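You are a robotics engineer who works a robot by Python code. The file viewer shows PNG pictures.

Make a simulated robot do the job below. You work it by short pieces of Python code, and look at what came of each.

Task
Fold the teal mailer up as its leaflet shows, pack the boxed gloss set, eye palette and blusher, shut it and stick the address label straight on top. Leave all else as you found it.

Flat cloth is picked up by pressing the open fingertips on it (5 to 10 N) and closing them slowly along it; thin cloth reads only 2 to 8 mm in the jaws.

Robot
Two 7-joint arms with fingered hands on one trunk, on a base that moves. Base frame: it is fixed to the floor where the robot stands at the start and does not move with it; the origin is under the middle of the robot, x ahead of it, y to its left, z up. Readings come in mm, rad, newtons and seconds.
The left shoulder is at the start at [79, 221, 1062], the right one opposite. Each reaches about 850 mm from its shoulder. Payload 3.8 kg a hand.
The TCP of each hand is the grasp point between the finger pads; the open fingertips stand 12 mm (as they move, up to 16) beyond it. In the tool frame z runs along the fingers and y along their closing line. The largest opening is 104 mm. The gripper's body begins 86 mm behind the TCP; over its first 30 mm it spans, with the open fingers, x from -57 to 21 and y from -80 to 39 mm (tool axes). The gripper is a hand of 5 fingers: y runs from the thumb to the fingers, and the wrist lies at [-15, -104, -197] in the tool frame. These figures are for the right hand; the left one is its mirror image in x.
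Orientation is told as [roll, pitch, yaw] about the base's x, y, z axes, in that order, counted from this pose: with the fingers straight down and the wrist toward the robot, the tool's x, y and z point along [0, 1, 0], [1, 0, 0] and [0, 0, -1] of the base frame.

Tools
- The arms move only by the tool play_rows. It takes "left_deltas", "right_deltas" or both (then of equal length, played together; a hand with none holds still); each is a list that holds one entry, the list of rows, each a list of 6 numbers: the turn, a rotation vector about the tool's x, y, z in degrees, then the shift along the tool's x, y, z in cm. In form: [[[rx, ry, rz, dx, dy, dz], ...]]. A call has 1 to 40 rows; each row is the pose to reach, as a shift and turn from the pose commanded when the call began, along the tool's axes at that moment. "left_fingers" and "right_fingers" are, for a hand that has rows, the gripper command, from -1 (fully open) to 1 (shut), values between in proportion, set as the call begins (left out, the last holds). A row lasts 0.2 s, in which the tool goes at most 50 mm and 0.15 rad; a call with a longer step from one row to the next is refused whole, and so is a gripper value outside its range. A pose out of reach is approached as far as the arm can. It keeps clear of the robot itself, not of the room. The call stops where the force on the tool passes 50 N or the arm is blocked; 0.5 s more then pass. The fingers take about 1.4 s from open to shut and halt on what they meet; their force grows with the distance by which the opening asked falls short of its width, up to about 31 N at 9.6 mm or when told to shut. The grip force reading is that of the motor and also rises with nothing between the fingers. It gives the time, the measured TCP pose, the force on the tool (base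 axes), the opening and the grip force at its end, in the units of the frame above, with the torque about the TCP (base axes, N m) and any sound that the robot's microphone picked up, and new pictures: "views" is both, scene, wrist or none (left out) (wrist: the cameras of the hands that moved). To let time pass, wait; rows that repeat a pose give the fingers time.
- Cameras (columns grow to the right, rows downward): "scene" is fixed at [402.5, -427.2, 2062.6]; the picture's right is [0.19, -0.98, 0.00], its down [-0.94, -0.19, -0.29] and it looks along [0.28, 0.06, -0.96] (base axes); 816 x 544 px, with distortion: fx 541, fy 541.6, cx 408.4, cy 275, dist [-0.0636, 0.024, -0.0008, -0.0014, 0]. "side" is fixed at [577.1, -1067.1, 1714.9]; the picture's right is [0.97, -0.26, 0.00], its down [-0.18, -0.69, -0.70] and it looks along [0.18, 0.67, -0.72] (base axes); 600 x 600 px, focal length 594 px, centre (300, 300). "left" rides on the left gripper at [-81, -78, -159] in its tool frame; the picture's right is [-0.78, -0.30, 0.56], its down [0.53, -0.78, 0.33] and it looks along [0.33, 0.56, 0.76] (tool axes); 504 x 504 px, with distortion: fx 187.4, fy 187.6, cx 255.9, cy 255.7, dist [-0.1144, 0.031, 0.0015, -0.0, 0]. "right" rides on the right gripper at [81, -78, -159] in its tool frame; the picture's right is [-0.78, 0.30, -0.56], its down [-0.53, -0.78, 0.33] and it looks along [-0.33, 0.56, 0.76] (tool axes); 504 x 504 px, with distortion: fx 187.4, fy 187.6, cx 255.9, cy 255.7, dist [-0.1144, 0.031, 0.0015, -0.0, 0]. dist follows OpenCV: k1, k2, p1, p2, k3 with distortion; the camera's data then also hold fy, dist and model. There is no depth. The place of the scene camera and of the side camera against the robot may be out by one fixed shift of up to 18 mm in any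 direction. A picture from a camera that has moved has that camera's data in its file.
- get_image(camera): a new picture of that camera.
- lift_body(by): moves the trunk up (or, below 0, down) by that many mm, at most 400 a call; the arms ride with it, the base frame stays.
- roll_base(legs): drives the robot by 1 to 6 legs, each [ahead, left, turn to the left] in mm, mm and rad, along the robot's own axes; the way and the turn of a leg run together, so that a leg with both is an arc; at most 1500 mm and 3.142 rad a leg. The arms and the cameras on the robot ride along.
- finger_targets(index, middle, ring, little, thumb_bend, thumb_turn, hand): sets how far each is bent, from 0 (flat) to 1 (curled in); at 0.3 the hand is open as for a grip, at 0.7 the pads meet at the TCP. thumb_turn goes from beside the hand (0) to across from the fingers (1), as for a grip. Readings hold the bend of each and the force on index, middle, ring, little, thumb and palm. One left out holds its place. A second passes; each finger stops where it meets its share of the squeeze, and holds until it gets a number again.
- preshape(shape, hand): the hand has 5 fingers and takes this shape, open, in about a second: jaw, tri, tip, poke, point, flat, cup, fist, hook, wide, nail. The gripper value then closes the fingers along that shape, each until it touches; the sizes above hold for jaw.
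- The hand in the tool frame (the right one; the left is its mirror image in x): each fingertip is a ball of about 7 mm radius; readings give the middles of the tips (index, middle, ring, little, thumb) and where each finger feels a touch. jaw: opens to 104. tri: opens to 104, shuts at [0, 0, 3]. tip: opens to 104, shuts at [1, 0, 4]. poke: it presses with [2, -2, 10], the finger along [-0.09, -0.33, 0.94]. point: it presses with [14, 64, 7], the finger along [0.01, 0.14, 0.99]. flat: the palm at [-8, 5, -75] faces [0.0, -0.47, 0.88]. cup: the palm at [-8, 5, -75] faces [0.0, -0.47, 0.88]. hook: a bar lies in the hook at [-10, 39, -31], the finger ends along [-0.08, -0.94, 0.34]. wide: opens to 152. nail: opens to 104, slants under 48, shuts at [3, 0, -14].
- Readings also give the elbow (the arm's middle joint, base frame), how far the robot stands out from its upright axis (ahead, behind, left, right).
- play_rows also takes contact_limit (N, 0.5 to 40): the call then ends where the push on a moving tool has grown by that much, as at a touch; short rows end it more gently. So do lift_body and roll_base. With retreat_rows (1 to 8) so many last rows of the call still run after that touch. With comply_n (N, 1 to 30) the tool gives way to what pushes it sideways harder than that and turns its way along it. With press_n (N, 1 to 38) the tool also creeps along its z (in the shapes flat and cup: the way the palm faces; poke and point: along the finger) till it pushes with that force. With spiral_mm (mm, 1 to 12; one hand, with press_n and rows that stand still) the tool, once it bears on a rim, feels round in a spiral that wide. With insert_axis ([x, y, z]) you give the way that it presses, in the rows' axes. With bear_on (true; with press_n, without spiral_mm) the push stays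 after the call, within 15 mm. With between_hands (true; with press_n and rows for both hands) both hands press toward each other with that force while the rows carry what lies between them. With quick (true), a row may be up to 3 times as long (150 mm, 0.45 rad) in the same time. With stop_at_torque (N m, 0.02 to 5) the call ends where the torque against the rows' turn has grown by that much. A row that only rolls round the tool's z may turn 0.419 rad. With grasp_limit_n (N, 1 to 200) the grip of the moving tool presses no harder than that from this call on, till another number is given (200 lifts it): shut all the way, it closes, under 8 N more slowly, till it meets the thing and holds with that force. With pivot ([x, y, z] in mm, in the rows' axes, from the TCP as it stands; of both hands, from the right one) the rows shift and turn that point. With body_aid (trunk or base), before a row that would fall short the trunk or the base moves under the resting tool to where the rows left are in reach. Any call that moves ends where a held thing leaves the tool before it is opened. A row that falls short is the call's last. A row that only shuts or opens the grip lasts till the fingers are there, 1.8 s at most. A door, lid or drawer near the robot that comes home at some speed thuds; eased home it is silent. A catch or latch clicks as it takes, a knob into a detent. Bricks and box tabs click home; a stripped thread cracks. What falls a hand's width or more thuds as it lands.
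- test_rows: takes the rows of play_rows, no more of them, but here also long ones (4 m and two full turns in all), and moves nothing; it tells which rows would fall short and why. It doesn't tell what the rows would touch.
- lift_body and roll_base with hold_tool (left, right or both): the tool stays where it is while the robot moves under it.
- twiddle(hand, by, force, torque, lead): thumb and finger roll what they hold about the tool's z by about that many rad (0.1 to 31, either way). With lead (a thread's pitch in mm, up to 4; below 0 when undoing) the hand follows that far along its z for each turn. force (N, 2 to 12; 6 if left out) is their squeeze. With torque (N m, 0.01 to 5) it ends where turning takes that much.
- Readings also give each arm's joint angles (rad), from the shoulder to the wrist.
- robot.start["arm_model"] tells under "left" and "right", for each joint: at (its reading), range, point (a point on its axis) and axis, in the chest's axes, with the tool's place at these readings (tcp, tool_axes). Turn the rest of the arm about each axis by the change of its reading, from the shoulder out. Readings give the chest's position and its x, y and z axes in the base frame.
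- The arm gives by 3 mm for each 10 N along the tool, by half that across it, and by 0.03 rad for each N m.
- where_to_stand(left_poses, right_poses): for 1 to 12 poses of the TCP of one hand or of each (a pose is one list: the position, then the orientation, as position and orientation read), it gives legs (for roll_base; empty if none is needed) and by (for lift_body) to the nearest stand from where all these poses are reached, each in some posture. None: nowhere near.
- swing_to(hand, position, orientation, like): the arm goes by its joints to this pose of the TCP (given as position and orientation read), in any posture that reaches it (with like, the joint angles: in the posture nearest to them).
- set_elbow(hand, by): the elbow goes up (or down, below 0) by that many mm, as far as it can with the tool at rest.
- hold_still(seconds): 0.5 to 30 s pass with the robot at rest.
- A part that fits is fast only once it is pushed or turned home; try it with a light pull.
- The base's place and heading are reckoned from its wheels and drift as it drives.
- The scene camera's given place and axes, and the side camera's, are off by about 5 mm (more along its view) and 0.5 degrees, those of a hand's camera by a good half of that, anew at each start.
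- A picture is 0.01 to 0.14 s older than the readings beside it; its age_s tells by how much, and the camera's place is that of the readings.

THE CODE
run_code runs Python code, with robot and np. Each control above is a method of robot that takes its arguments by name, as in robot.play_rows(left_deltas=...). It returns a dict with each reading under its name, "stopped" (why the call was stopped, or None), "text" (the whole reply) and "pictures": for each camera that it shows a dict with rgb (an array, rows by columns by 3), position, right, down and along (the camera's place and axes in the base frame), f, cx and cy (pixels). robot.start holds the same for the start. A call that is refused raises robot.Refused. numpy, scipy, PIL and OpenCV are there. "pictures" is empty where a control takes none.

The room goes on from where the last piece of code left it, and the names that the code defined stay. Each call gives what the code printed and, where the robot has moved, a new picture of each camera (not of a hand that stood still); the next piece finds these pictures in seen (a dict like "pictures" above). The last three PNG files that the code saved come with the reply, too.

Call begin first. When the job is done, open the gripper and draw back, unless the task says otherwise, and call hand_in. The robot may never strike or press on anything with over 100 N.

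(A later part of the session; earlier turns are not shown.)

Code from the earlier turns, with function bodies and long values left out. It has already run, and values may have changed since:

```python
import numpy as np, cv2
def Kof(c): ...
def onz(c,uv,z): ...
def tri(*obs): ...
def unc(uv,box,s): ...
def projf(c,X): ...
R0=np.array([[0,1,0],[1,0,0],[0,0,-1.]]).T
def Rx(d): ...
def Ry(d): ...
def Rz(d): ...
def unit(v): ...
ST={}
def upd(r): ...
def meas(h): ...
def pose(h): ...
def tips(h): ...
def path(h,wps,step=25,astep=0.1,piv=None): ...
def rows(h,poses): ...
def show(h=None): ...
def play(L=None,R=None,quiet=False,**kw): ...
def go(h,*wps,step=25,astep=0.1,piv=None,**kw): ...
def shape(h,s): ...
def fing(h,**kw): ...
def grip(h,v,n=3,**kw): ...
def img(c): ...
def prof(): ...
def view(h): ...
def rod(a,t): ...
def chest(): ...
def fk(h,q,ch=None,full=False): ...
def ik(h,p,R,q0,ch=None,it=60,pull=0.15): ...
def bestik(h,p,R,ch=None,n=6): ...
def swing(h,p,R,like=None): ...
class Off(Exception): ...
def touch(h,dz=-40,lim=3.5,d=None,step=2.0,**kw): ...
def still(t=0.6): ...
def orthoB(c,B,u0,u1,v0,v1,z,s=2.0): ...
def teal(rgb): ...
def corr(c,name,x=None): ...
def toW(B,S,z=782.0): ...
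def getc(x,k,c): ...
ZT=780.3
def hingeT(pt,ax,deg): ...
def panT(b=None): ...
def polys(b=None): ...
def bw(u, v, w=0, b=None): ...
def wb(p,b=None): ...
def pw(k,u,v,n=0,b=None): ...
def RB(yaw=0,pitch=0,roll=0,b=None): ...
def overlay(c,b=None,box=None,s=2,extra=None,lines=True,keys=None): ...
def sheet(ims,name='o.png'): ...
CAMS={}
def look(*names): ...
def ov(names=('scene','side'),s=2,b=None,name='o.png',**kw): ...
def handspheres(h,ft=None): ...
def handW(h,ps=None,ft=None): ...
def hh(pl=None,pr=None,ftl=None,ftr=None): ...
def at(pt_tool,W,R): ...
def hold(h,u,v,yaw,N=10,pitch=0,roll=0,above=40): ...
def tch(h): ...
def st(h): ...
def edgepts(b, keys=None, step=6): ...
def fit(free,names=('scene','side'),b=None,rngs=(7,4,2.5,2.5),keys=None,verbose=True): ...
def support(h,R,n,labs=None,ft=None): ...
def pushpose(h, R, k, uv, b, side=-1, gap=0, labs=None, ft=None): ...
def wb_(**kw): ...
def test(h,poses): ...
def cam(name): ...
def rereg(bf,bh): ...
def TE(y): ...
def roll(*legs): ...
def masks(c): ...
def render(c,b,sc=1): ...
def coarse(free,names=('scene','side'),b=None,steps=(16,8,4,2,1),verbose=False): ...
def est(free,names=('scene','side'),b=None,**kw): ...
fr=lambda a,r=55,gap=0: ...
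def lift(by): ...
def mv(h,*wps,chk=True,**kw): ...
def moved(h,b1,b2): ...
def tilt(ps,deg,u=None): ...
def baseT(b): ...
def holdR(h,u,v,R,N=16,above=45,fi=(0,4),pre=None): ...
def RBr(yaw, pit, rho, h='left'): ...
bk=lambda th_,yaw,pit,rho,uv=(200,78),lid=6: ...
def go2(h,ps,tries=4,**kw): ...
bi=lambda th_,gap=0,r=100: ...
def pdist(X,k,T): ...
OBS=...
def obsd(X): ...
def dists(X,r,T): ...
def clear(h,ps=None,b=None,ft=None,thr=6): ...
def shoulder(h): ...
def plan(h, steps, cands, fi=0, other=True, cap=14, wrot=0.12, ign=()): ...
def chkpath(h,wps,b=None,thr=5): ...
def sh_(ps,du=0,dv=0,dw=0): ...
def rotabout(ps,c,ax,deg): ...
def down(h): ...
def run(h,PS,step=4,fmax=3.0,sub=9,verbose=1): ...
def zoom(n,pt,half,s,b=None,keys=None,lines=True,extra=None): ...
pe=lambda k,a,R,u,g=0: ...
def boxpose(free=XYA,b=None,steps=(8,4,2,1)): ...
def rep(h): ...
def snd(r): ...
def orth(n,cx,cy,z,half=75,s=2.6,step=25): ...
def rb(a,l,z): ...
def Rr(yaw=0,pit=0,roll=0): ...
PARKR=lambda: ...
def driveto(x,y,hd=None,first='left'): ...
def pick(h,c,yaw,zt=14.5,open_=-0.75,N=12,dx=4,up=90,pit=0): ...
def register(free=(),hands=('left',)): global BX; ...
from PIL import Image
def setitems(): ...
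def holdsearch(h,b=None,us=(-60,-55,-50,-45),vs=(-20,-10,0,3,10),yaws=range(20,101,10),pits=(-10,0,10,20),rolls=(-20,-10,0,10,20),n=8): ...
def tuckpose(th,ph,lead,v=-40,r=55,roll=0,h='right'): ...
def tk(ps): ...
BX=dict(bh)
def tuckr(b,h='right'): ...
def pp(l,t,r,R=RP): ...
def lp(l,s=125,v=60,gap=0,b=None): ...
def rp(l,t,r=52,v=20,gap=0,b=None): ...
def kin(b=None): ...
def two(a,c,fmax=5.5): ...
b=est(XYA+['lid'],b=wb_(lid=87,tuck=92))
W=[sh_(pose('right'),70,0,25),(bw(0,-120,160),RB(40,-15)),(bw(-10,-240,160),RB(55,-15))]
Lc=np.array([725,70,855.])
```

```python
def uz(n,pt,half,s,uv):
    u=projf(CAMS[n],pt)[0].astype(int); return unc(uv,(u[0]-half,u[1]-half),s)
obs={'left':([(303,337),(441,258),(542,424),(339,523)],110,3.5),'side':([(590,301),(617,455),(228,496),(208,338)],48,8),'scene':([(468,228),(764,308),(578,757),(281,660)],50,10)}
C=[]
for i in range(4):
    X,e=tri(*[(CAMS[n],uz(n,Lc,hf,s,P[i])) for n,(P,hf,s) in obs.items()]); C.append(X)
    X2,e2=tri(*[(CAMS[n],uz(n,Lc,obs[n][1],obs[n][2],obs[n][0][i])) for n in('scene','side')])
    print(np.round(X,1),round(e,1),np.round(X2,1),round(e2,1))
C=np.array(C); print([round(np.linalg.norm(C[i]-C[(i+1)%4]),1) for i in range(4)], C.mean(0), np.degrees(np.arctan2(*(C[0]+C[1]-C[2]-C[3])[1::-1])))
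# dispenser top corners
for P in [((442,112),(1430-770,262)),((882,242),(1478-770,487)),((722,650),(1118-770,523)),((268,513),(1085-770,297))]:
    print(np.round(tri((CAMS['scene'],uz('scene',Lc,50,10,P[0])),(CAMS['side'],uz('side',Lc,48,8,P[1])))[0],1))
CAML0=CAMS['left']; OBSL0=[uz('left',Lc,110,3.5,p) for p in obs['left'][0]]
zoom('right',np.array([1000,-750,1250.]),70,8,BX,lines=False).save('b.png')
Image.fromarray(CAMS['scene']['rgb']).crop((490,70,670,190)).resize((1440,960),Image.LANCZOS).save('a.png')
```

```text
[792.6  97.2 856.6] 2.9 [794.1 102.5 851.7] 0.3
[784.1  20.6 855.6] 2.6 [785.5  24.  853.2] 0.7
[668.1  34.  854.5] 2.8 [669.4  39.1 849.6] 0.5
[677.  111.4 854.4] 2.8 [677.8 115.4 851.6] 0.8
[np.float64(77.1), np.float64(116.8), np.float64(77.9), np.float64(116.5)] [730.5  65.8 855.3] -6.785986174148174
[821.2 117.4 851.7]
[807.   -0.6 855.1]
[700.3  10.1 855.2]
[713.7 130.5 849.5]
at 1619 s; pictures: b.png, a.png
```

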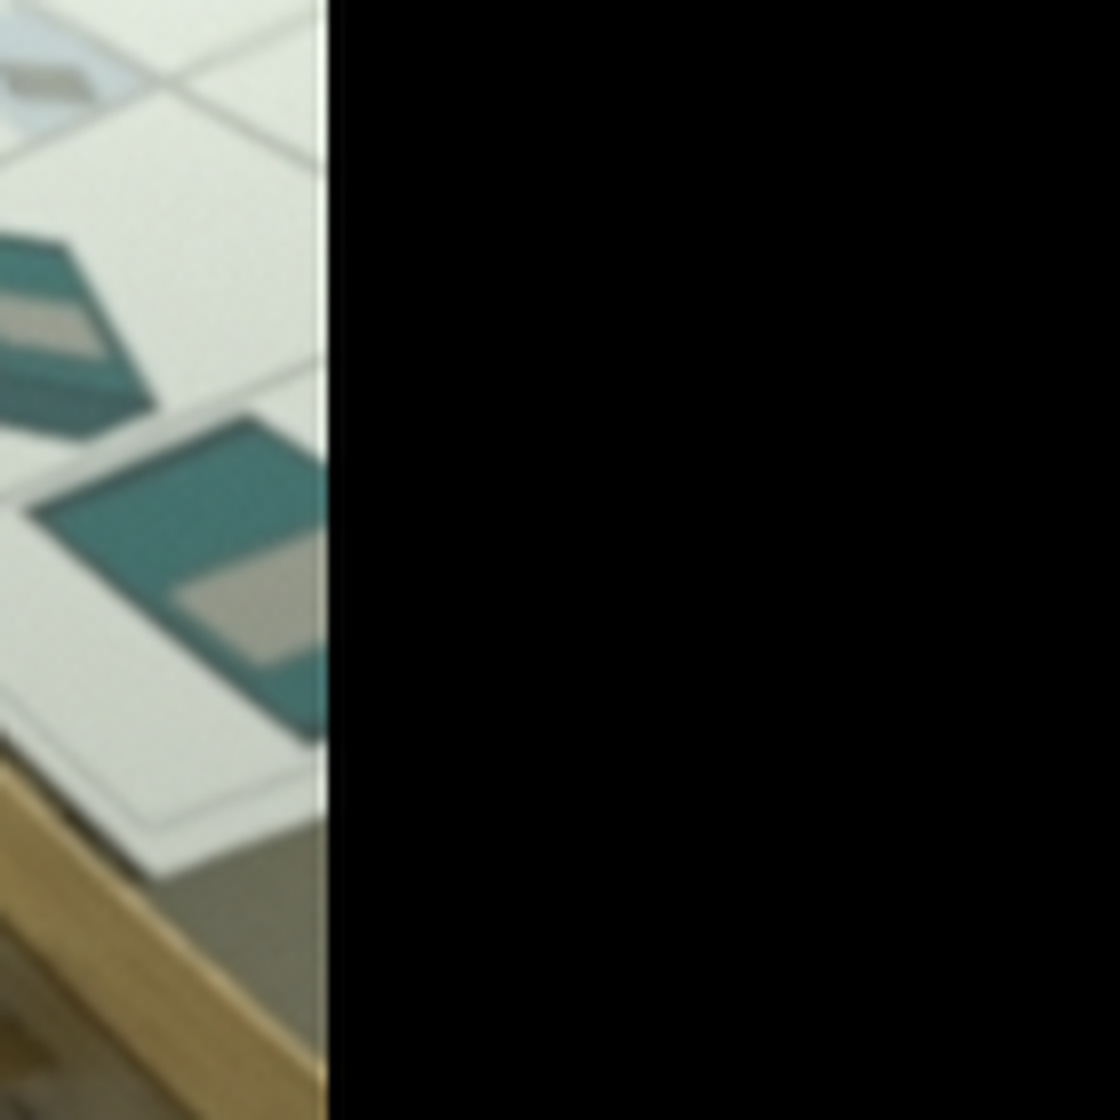

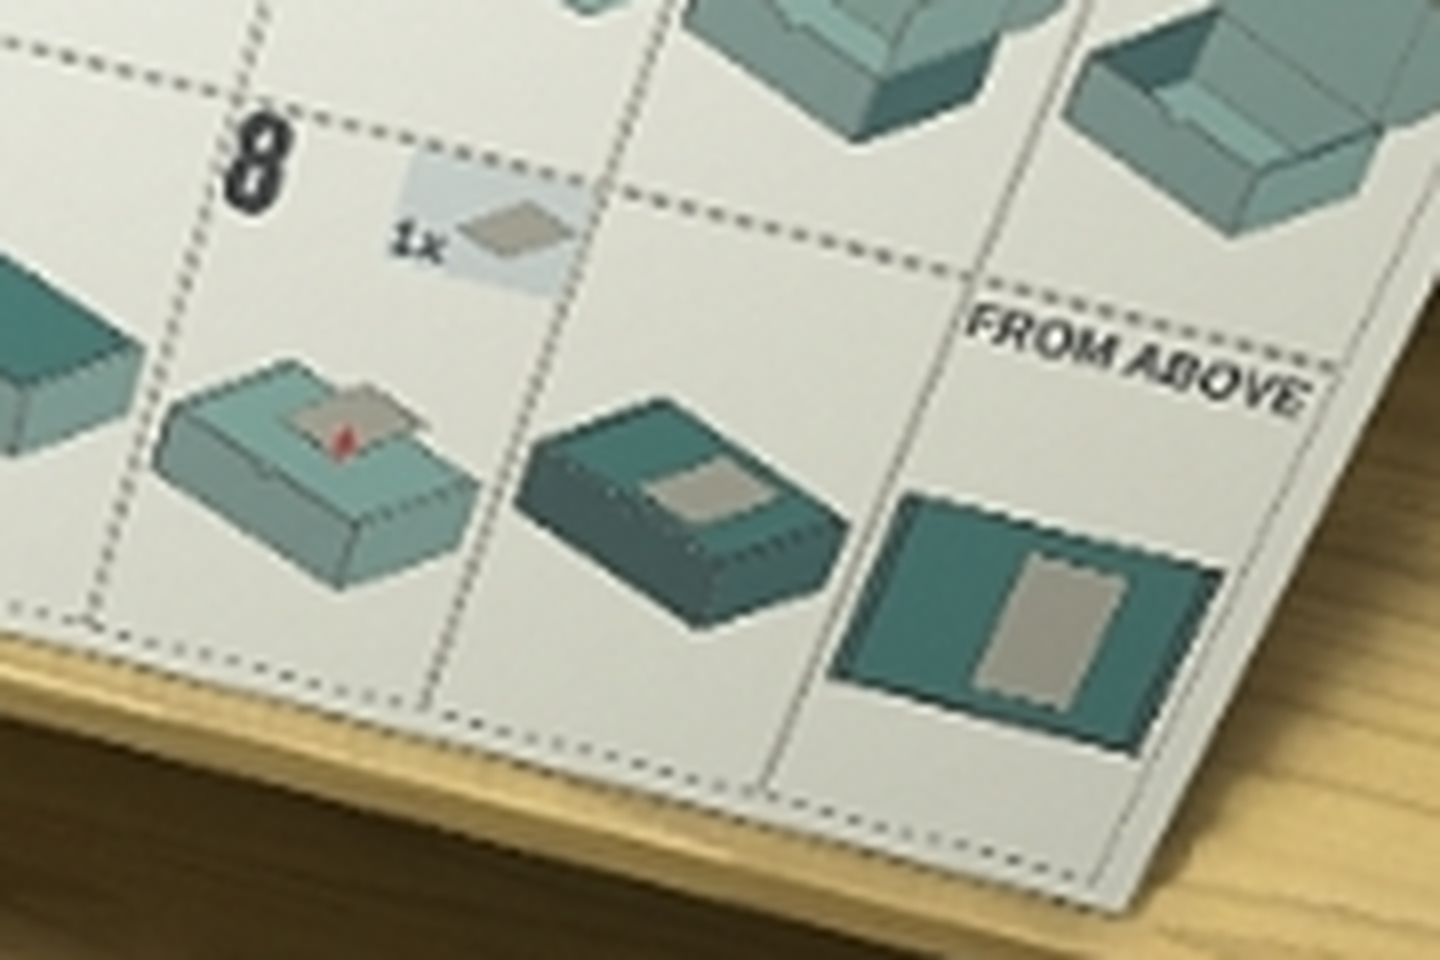

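```python
c=CAMS['scene']
def und(p): 
    K,d=Kof(c); q=unc(p,(490,70),8); return cv2.undistortPoints(np.array([[q]],float),K,d,P=K)[0,0]
src=np.float32([und(p) for p in [(905,492),(1225,572),(1138,757),(828,678)]]); dst=np.float32([(-118,79),(118,79),(118,-79),(-118,-79)])
H=cv2.getPerspectiveTransform(src,dst)
L_=cv2.perspectiveTransform(np.float32([[und(p) for p in [(1030,550),(1130,575),(1068,712),(970,687)]]]),H)[0]
print(np.round(L_,1),L_.mean(0))
# closer look with the right hand camera
mv('right',(bw(100,-230,260),RB(20,-45)),(np.array([800,-690,1130.]),RB(-5,-60)))
look('right'); Image.fromarray(CAMS['right']['rgb']).resize((1260,1260),Image.LANCZOS).save('a.png')
```

```text
[[-17.7  58.9]
 [ 56.3  59. ]
 [ 56.5 -57.8]
 [-17.7 -57.7]] [19.4  0.6]
at 1622 s; pictures: scene, right, side, a.png
```

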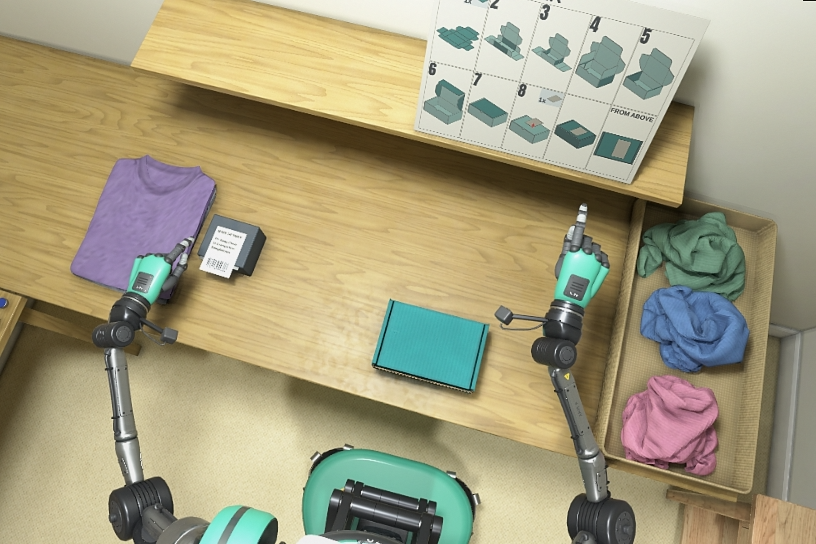

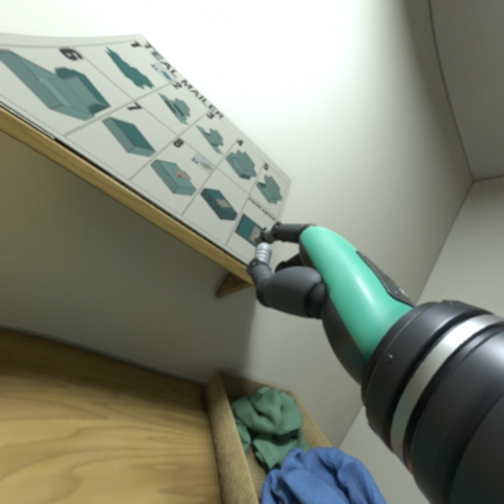

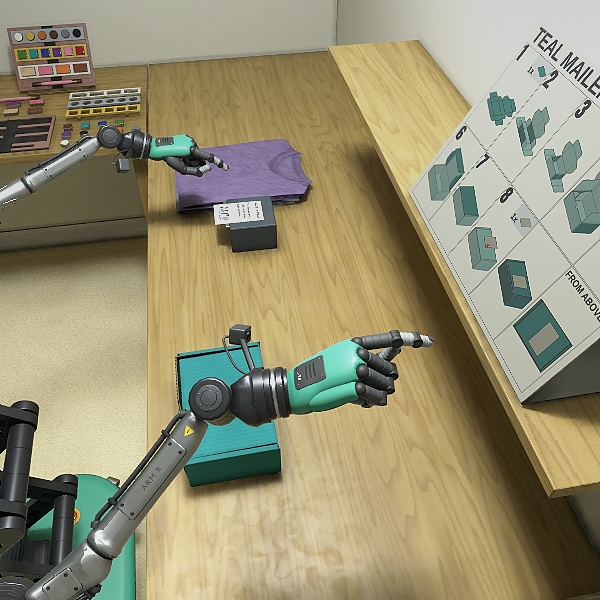

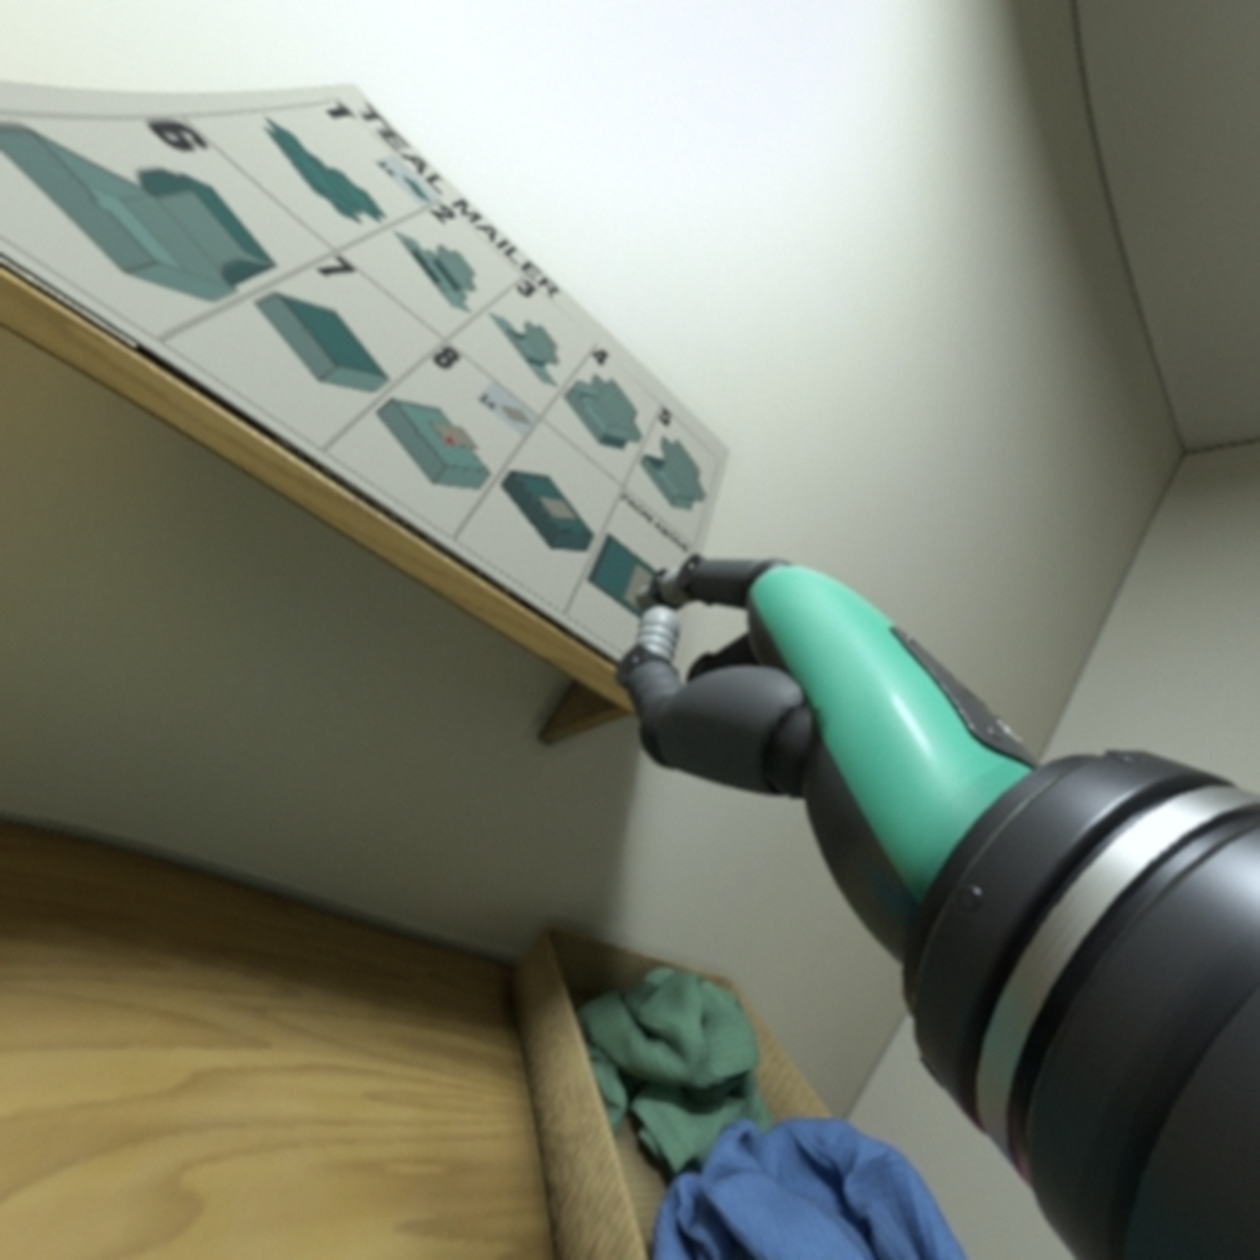

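```python
mv('right',(bw(100,-230,260),RB(20,-45)),(bw(-10,-240,160),RB(55,-15)))
LY=-6.8; LF=np.array([672.5,72.7,854.5])   # label front-edge middle
OBS['disp']=(np.array([760,62,ZT+37]),[56,62,37]); OBS['shirts']=(np.array([790,300,ZT+25]),[190,150,25])
def labpose(d,dz=0,pit=-67,dv=-2):
    R=Rz(LY)@Ry(pit)@R0; return (LF+Rz(LY)@np.array([d,dv,dz])-R@np.array([0,0,3.]),R)
mv('left',(np.array([620,90,920.]),Rz(LY)@Ry(-45)@R0))
shape('left','tri'); grip('left',0.35,6); print(ST['left_opening'],ST['left_fingertips'])
W=[labpose(-45,25),labpose(-25,0)]
print(chkpath('left',W+[labpose(12)],thr=15)); print(test('left',path('left',W+[labpose(12)],40,0.2)).split('\n')[0])
mv('left',*W); show(); print(ST['left_elbow'])
look('scene','side','left')
sheet([zoom('left',Lc,110,3.5,BX,lines=False,extra=C),zoom('side',LF,48,8,BX,lines=False,extra=tips('left'))],'a.png')
```

```text
33.1 [[-8.8, 23.7, 4.6], [9.3, 24.5, 3.8], [25.4, -7.4, -54.3], [37.4, -7.8, -61.6], [-0.2, -24.4, 2.4]]
{}
every row is in reach
L p [647.1  73.9 857.7] o [ -0.3 -67.3  -6.6] F [0.  0.4 0.1] open 33.1 ff [0.1, 0.1, 0.0, 0.1, 0.0, 0.1] q [  13   13   48   70  116  -56 -107]
R p [ 574.5 -698.4  941. ] o [  0.  -15.1  49.8] F [-0.3 -0.8  0.1] open 0.0 ff [0.0, 0.0, 0.0, 0.1, 0.0, 0.0] q [ 66  80 -68 108 115 -39 -43]
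[203.7, -119.5, 896.4]
at 1632 s; pictures: scene, right, left, side, a.png
```

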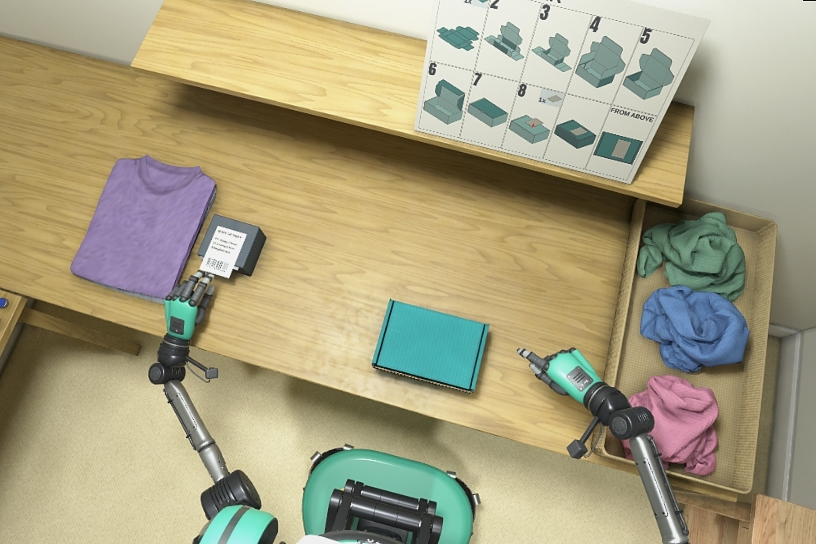

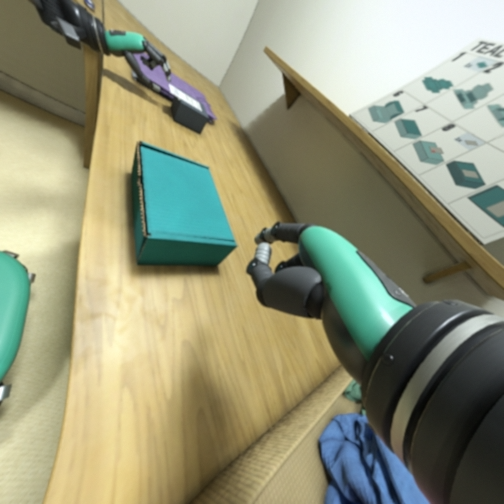

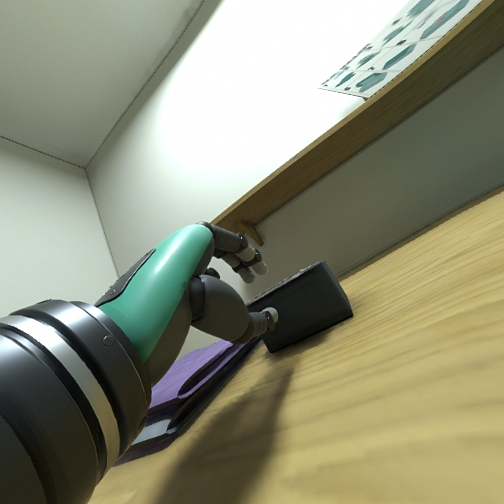

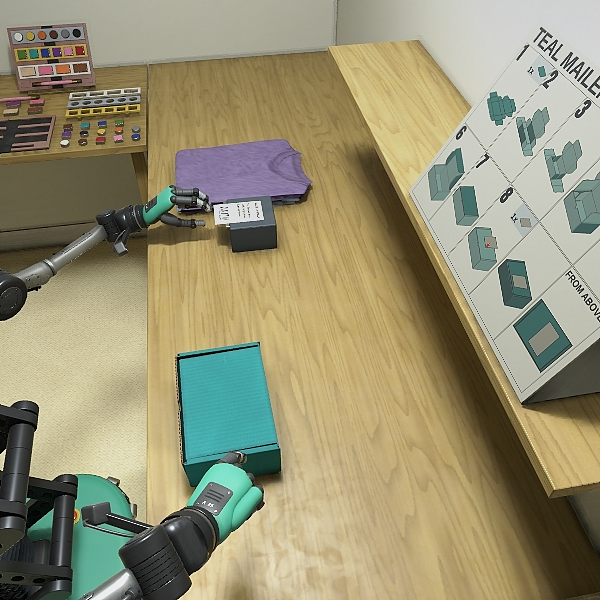

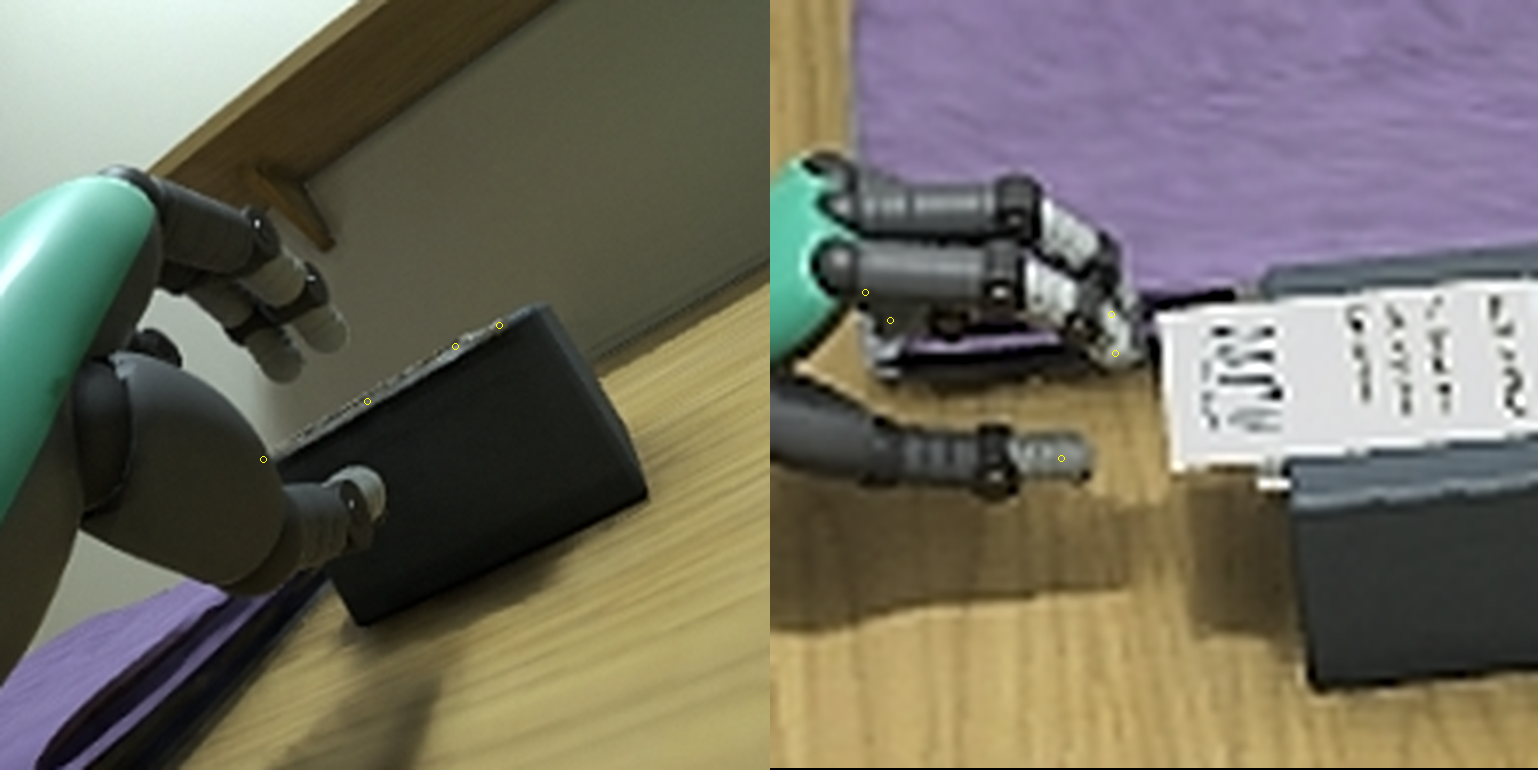

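```python
C2=np.array([onz(CAML0,p,856) for p in OBSL0]); print(np.round(C2,1),[round(np.linalg.norm(C2[i]-C2[(i+1)%4]),1) for i in range(4)],np.degrees(np.arctan2(*(C2[0]+C2[1]-C2[2]-C2[3])[1::-1])))
LF=np.r_[((C2[2]+C2[3])/2*0.5+LF*0.5)[:2],855.8]; print(LF)
r=go('left',labpose(13,0,dv=0),step=4,contact_limit=3.5); print(r['stopped']); show('left')
look('scene','side','left')
sheet([zoom('left',LF,60,6,BX,lines=False),zoom('side',LF,40,9,BX,lines=False)],'a.png')
zoom('scene',LF,40,10,BX,lines=False).save('b.png')
```

```text
[[792.8  95.1 856. ]
 [780.7  18.7 856. ]
 [665.4  32.  856. ]
 [674.1 108.1 856. ]] [np.float64(77.4), np.float64(116.1), np.float64(76.6), np.float64(119.5)] -6.407990231259945
[671.1  71.4 855.8]
None
L p [680.3  70.5 855.3] o [  0.2 -67.3  -6.9] F [ 0.6 -0.8  0.3] open 33.1 ff [0.0, 0.0, 0.0, 0.1, 0.1, 0.1] q [  18   15   46   64  114  -55 -110]
at 1634 s; pictures: scene, left, side, a.png, b.png
```

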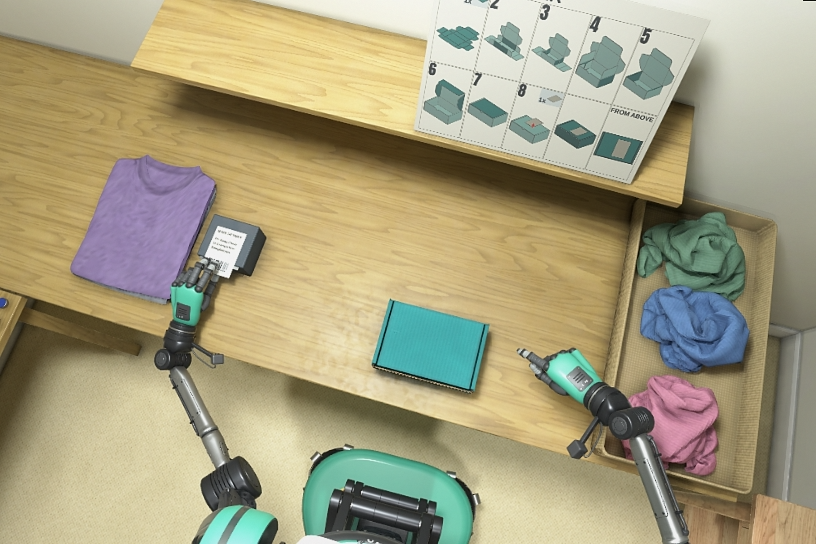

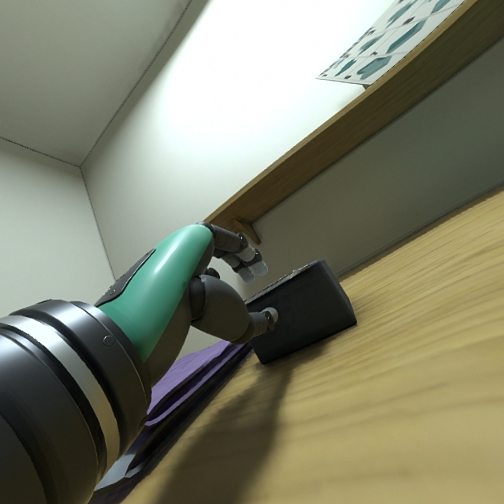

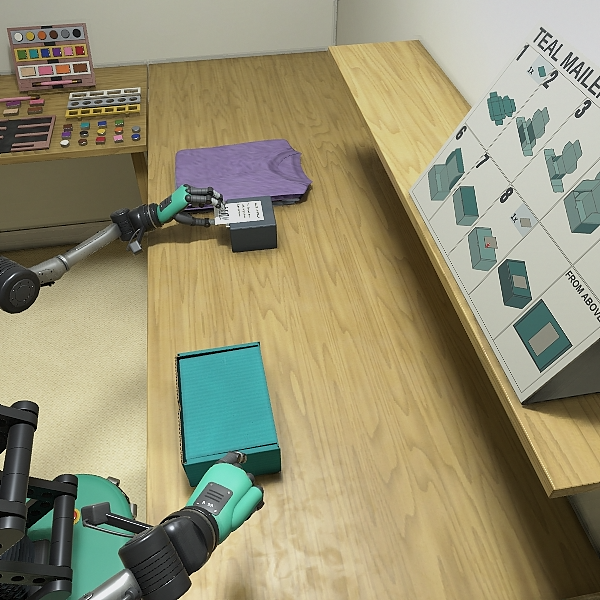

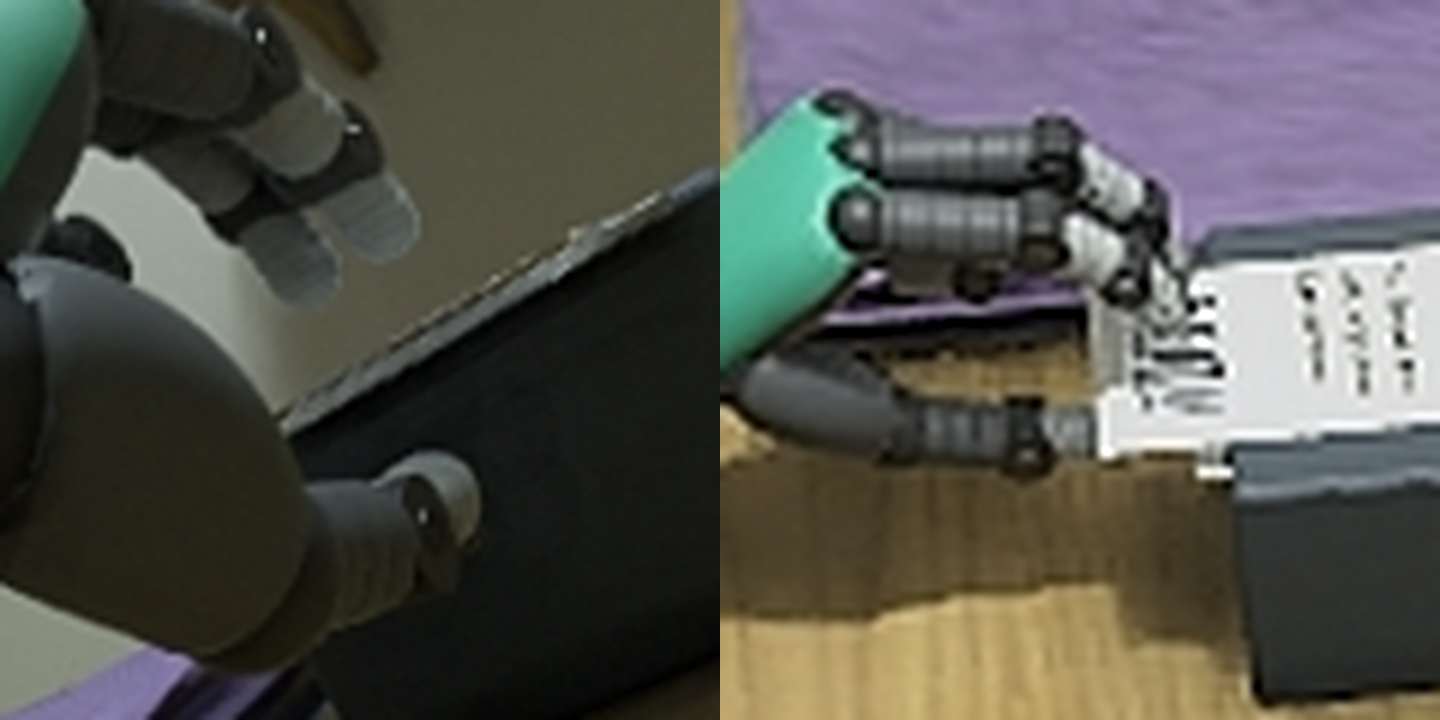

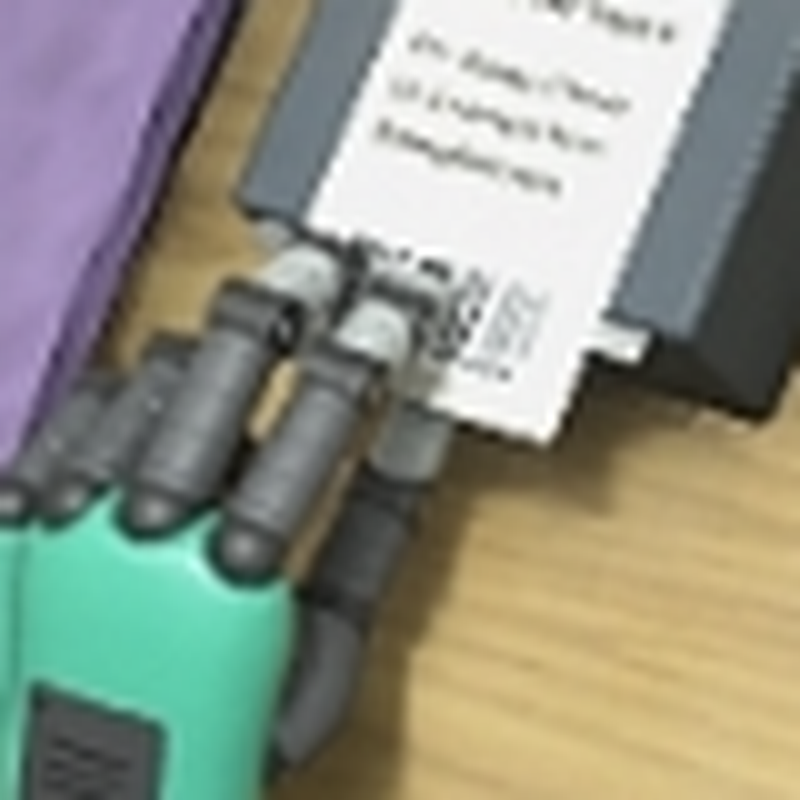

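```python
go2('left',labpose(14.5,0.5,dv=0),step=3)
r=grip('left',1,12,grasp_limit_n=7); print(r['stopped'],r.get('heard')); show('left'); print(ST['left_fingertips'],np.round(tips('left')[[0,1,4]],1))
look('scene','side','left')
sheet([zoom('left',LF,60,6,BX,lines=False),zoom('side',Lc,48,8,BX,lines=False)],'a.png')
```

```text
None None
L p [682.9  70.2 858.3] o [ -0.1 -66.9  -6.7] F [ 0.6 -0.1  0.8] open 0.1 ff [1.4, 7.1, 0.0, 0.1, 7.7, 0.0] q [  18   15   45   65  114  -54 -109]
[[-7.8, 5.6, 3.0], [7.4, 5.8, 5.4], [24.5, -5.2, -65.4], [37.2, -6.3, -70.2], [-0.2, -7.3, 2.8]] [[686.9  61.9 862.3]
 [691.   76.7 861.5]
 [682.6  70.  850.5]]
at 1638 s; pictures: scene, left, side, a.png
```

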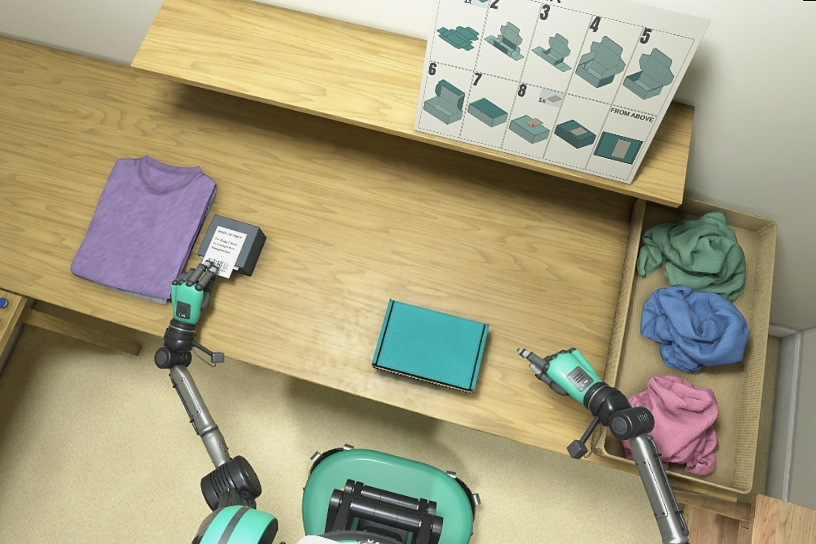

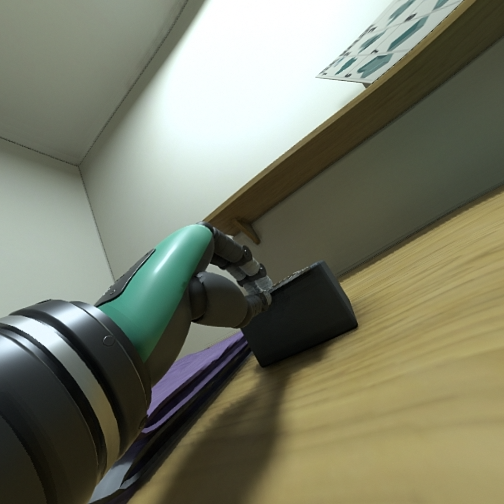

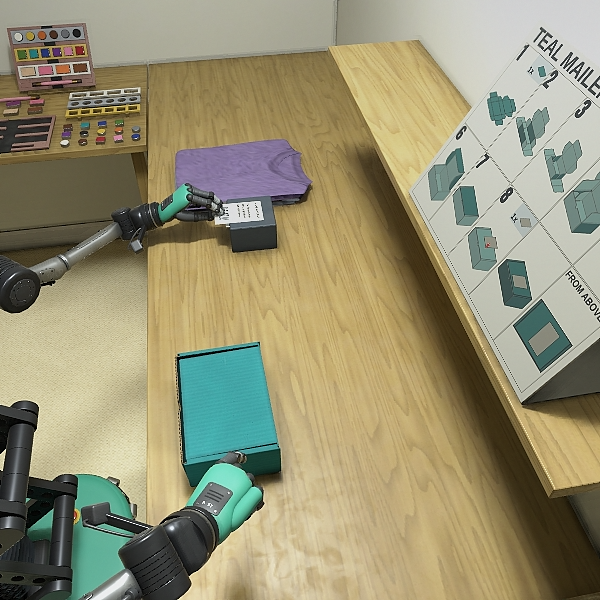

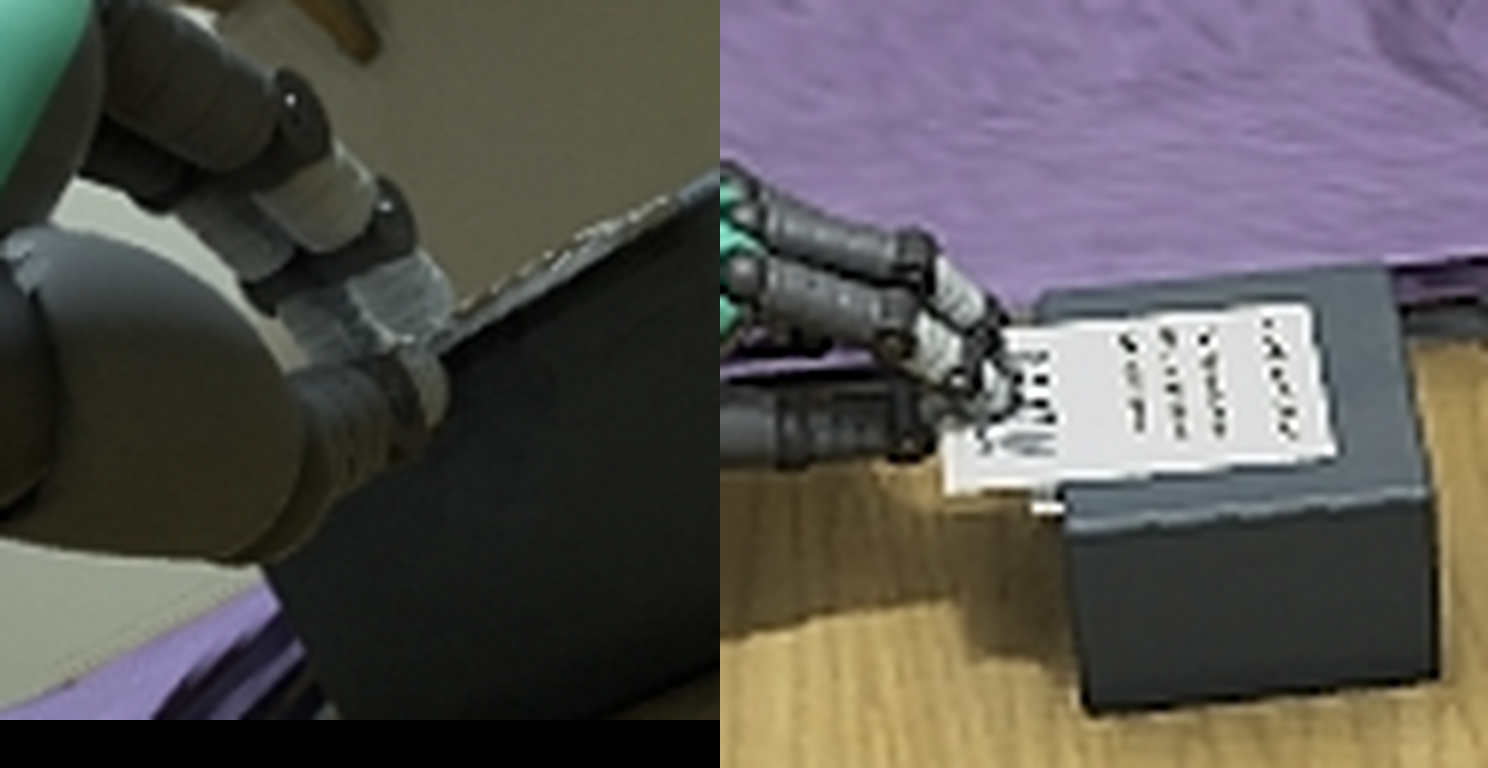

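```python
r=grip('left',1,4,grasp_limit_n=10); show('left')
p0,R0_=pose('left')
for d,dz in [(-1,3),(-3,6),(-5,10),(-8,15),(-10,22)]:
    r=go('left',(p0+Rz(LY)@np.array([d,0,dz]),R0_),step=2,quiet=True)
    print(np.round(meas('left')[0],1),ST['left_wrist_force'],ST['left_finger forces'],r['stopped'],r.get('heard'))
    if np.linalg.norm(ST['left_wrist_force'])>6 or r['stopped']: break
look('scene','side','left')
sheet([zoom('left',LF+[30,0,10],80,4.5,BX,lines=False),zoom('side',Lc,48,8,BX,lines=False)],'a.png')
```

```text
L p [682.8  70.6 858.6] o [ -0.1 -67.   -6.5] F [-0.2 -0.5  0.3] open 0.1 ff [2.5, 9.6, 0.0, 0.0, 10.6, 0.0] q [  19   15   45   65  114  -54 -109]
[680.7  69.2 860.5] [-0.6, 0.1, 1.6] [2.3, 9.5, 0.1, 0.0, 10.3, 0.0] None None
[680.2  71.3 864. ] [1.1, -0.6, 0.4] [2.4, 7.5, 0.1, 0.0, 9.3, 0.0] None None
[679.1  72.5 869.2] [0.0, 0.3, 0.7] [2.8, 6.2, 0.0, 0.1, 8.7, 0.1] None None
[673.9  70.8 873.1] [0.2, 0.7, 0.0] [2.9, 6.1, 0.0, 0.0, 8.8, 0.0] None None
[673.2  70.5 879.7] [-0.3, 0.1, 0.1] [3.1, 5.8, 0.0, 0.0, 8.7, 0.1] None None
at 1645 s; pictures: scene, left, side, a.png
```

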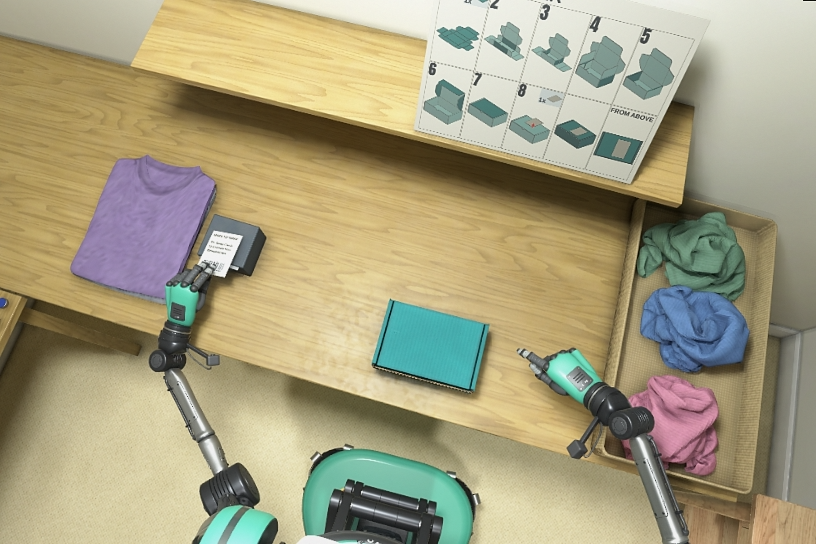

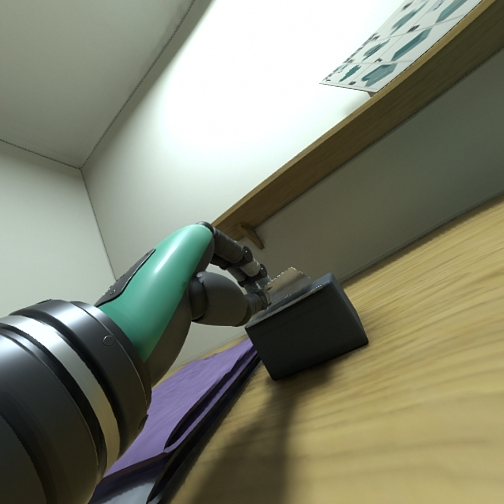

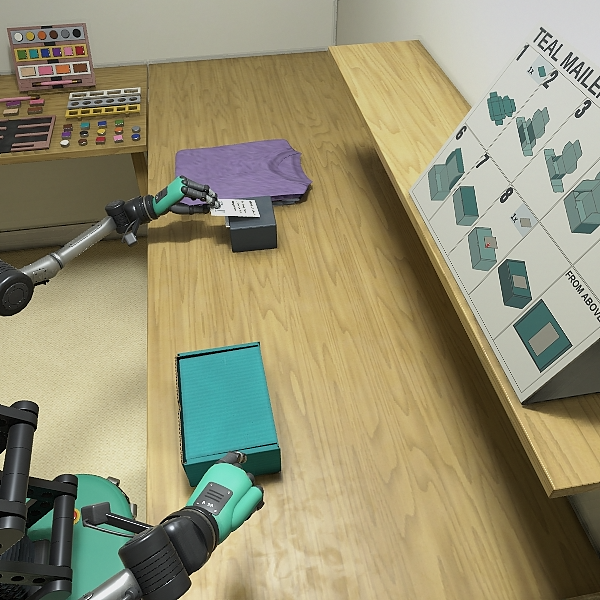

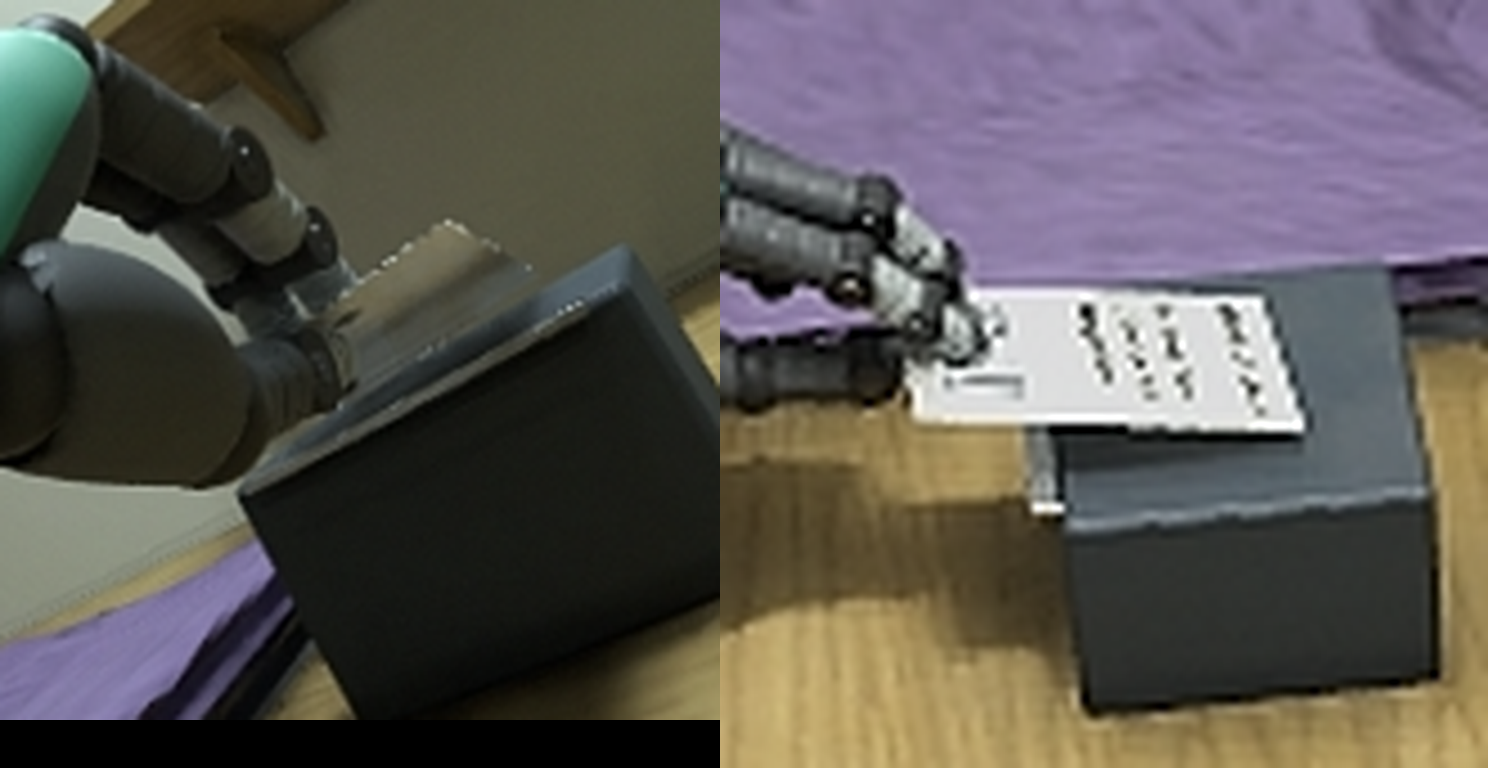

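```python
p0,R0_=pose('left')
go2('left',(p0+[-5,0,30],R0_),step=4); go2('left',(p0+[-30,0,75],R0_),step=8)
print(ST['left_finger forces'])
RP=Rz(BX['a'])@Ry(-67)@R0
W=[(np.array([600,-200,965.]),RP),(bw(-44,-19,160),RP)]
print(chkpath('left',W,thr=25),[hh(pl=w)[0] for w in W]); print(test('left',path('left',W+[(bw(-44,-19,100),RP)],40,0.2)).split('\n')[0])
mv('left',*W,step=15); show(); print(ST['left_elbow'])
look('scene','side','left','right')
Pc=bw(0,-19,140)
sheet([zoom('right',Pc,70,5.5,BX,lines=False),zoom('side',Pc,70,5.5,BX,lines=False)],'a.png')
sheet([zoom('scene',Pc,70,5.5,BX,lines=False),zoom('left',Pc,70,5.5,BX,lines=False)],'b.png')
```

```text
[4.3, 5.1, 0.0, 0.0, 9.5, 0.0]
{} [391, 148]
left hand would fall short: row 10, 11, 12, 13, 14, 15, 16, 17 (row 10: the arm would meet the robot's body; short by 23.0 mm and 0.0 rad; another posture of the arm reaches the last pose; with body_aid the robot looks for a place from which the rows are in reach)
Traceback (most recent call last):
  File "code161", line 7, in <module>
    mv('left',*W,step=15); show(); print(ST['left_elbow'])
    ~~^^^^^^^^^^^^^^^^^^^
  File "code30", line 6, in mv
    if 'fall short' in t.split('\n')[0] and 'no row' not in t.split('\n')[0].lower(): raise Off(t.split('\n')[0])
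                                                                                      ^^^^^^^^^^^^^^^^^^^^^^^^^^^
Off: left hand would fall short: row 7, 8, 9, 10 (row 7: the arm would meet the robot's body; short by 27.0 mm and 0.0 rad; another posture of the arm reaches the last pose; with body_aid the robot looks for a place from which the rows are in reach)
at 1648 s; pictures: scene, left, side
```

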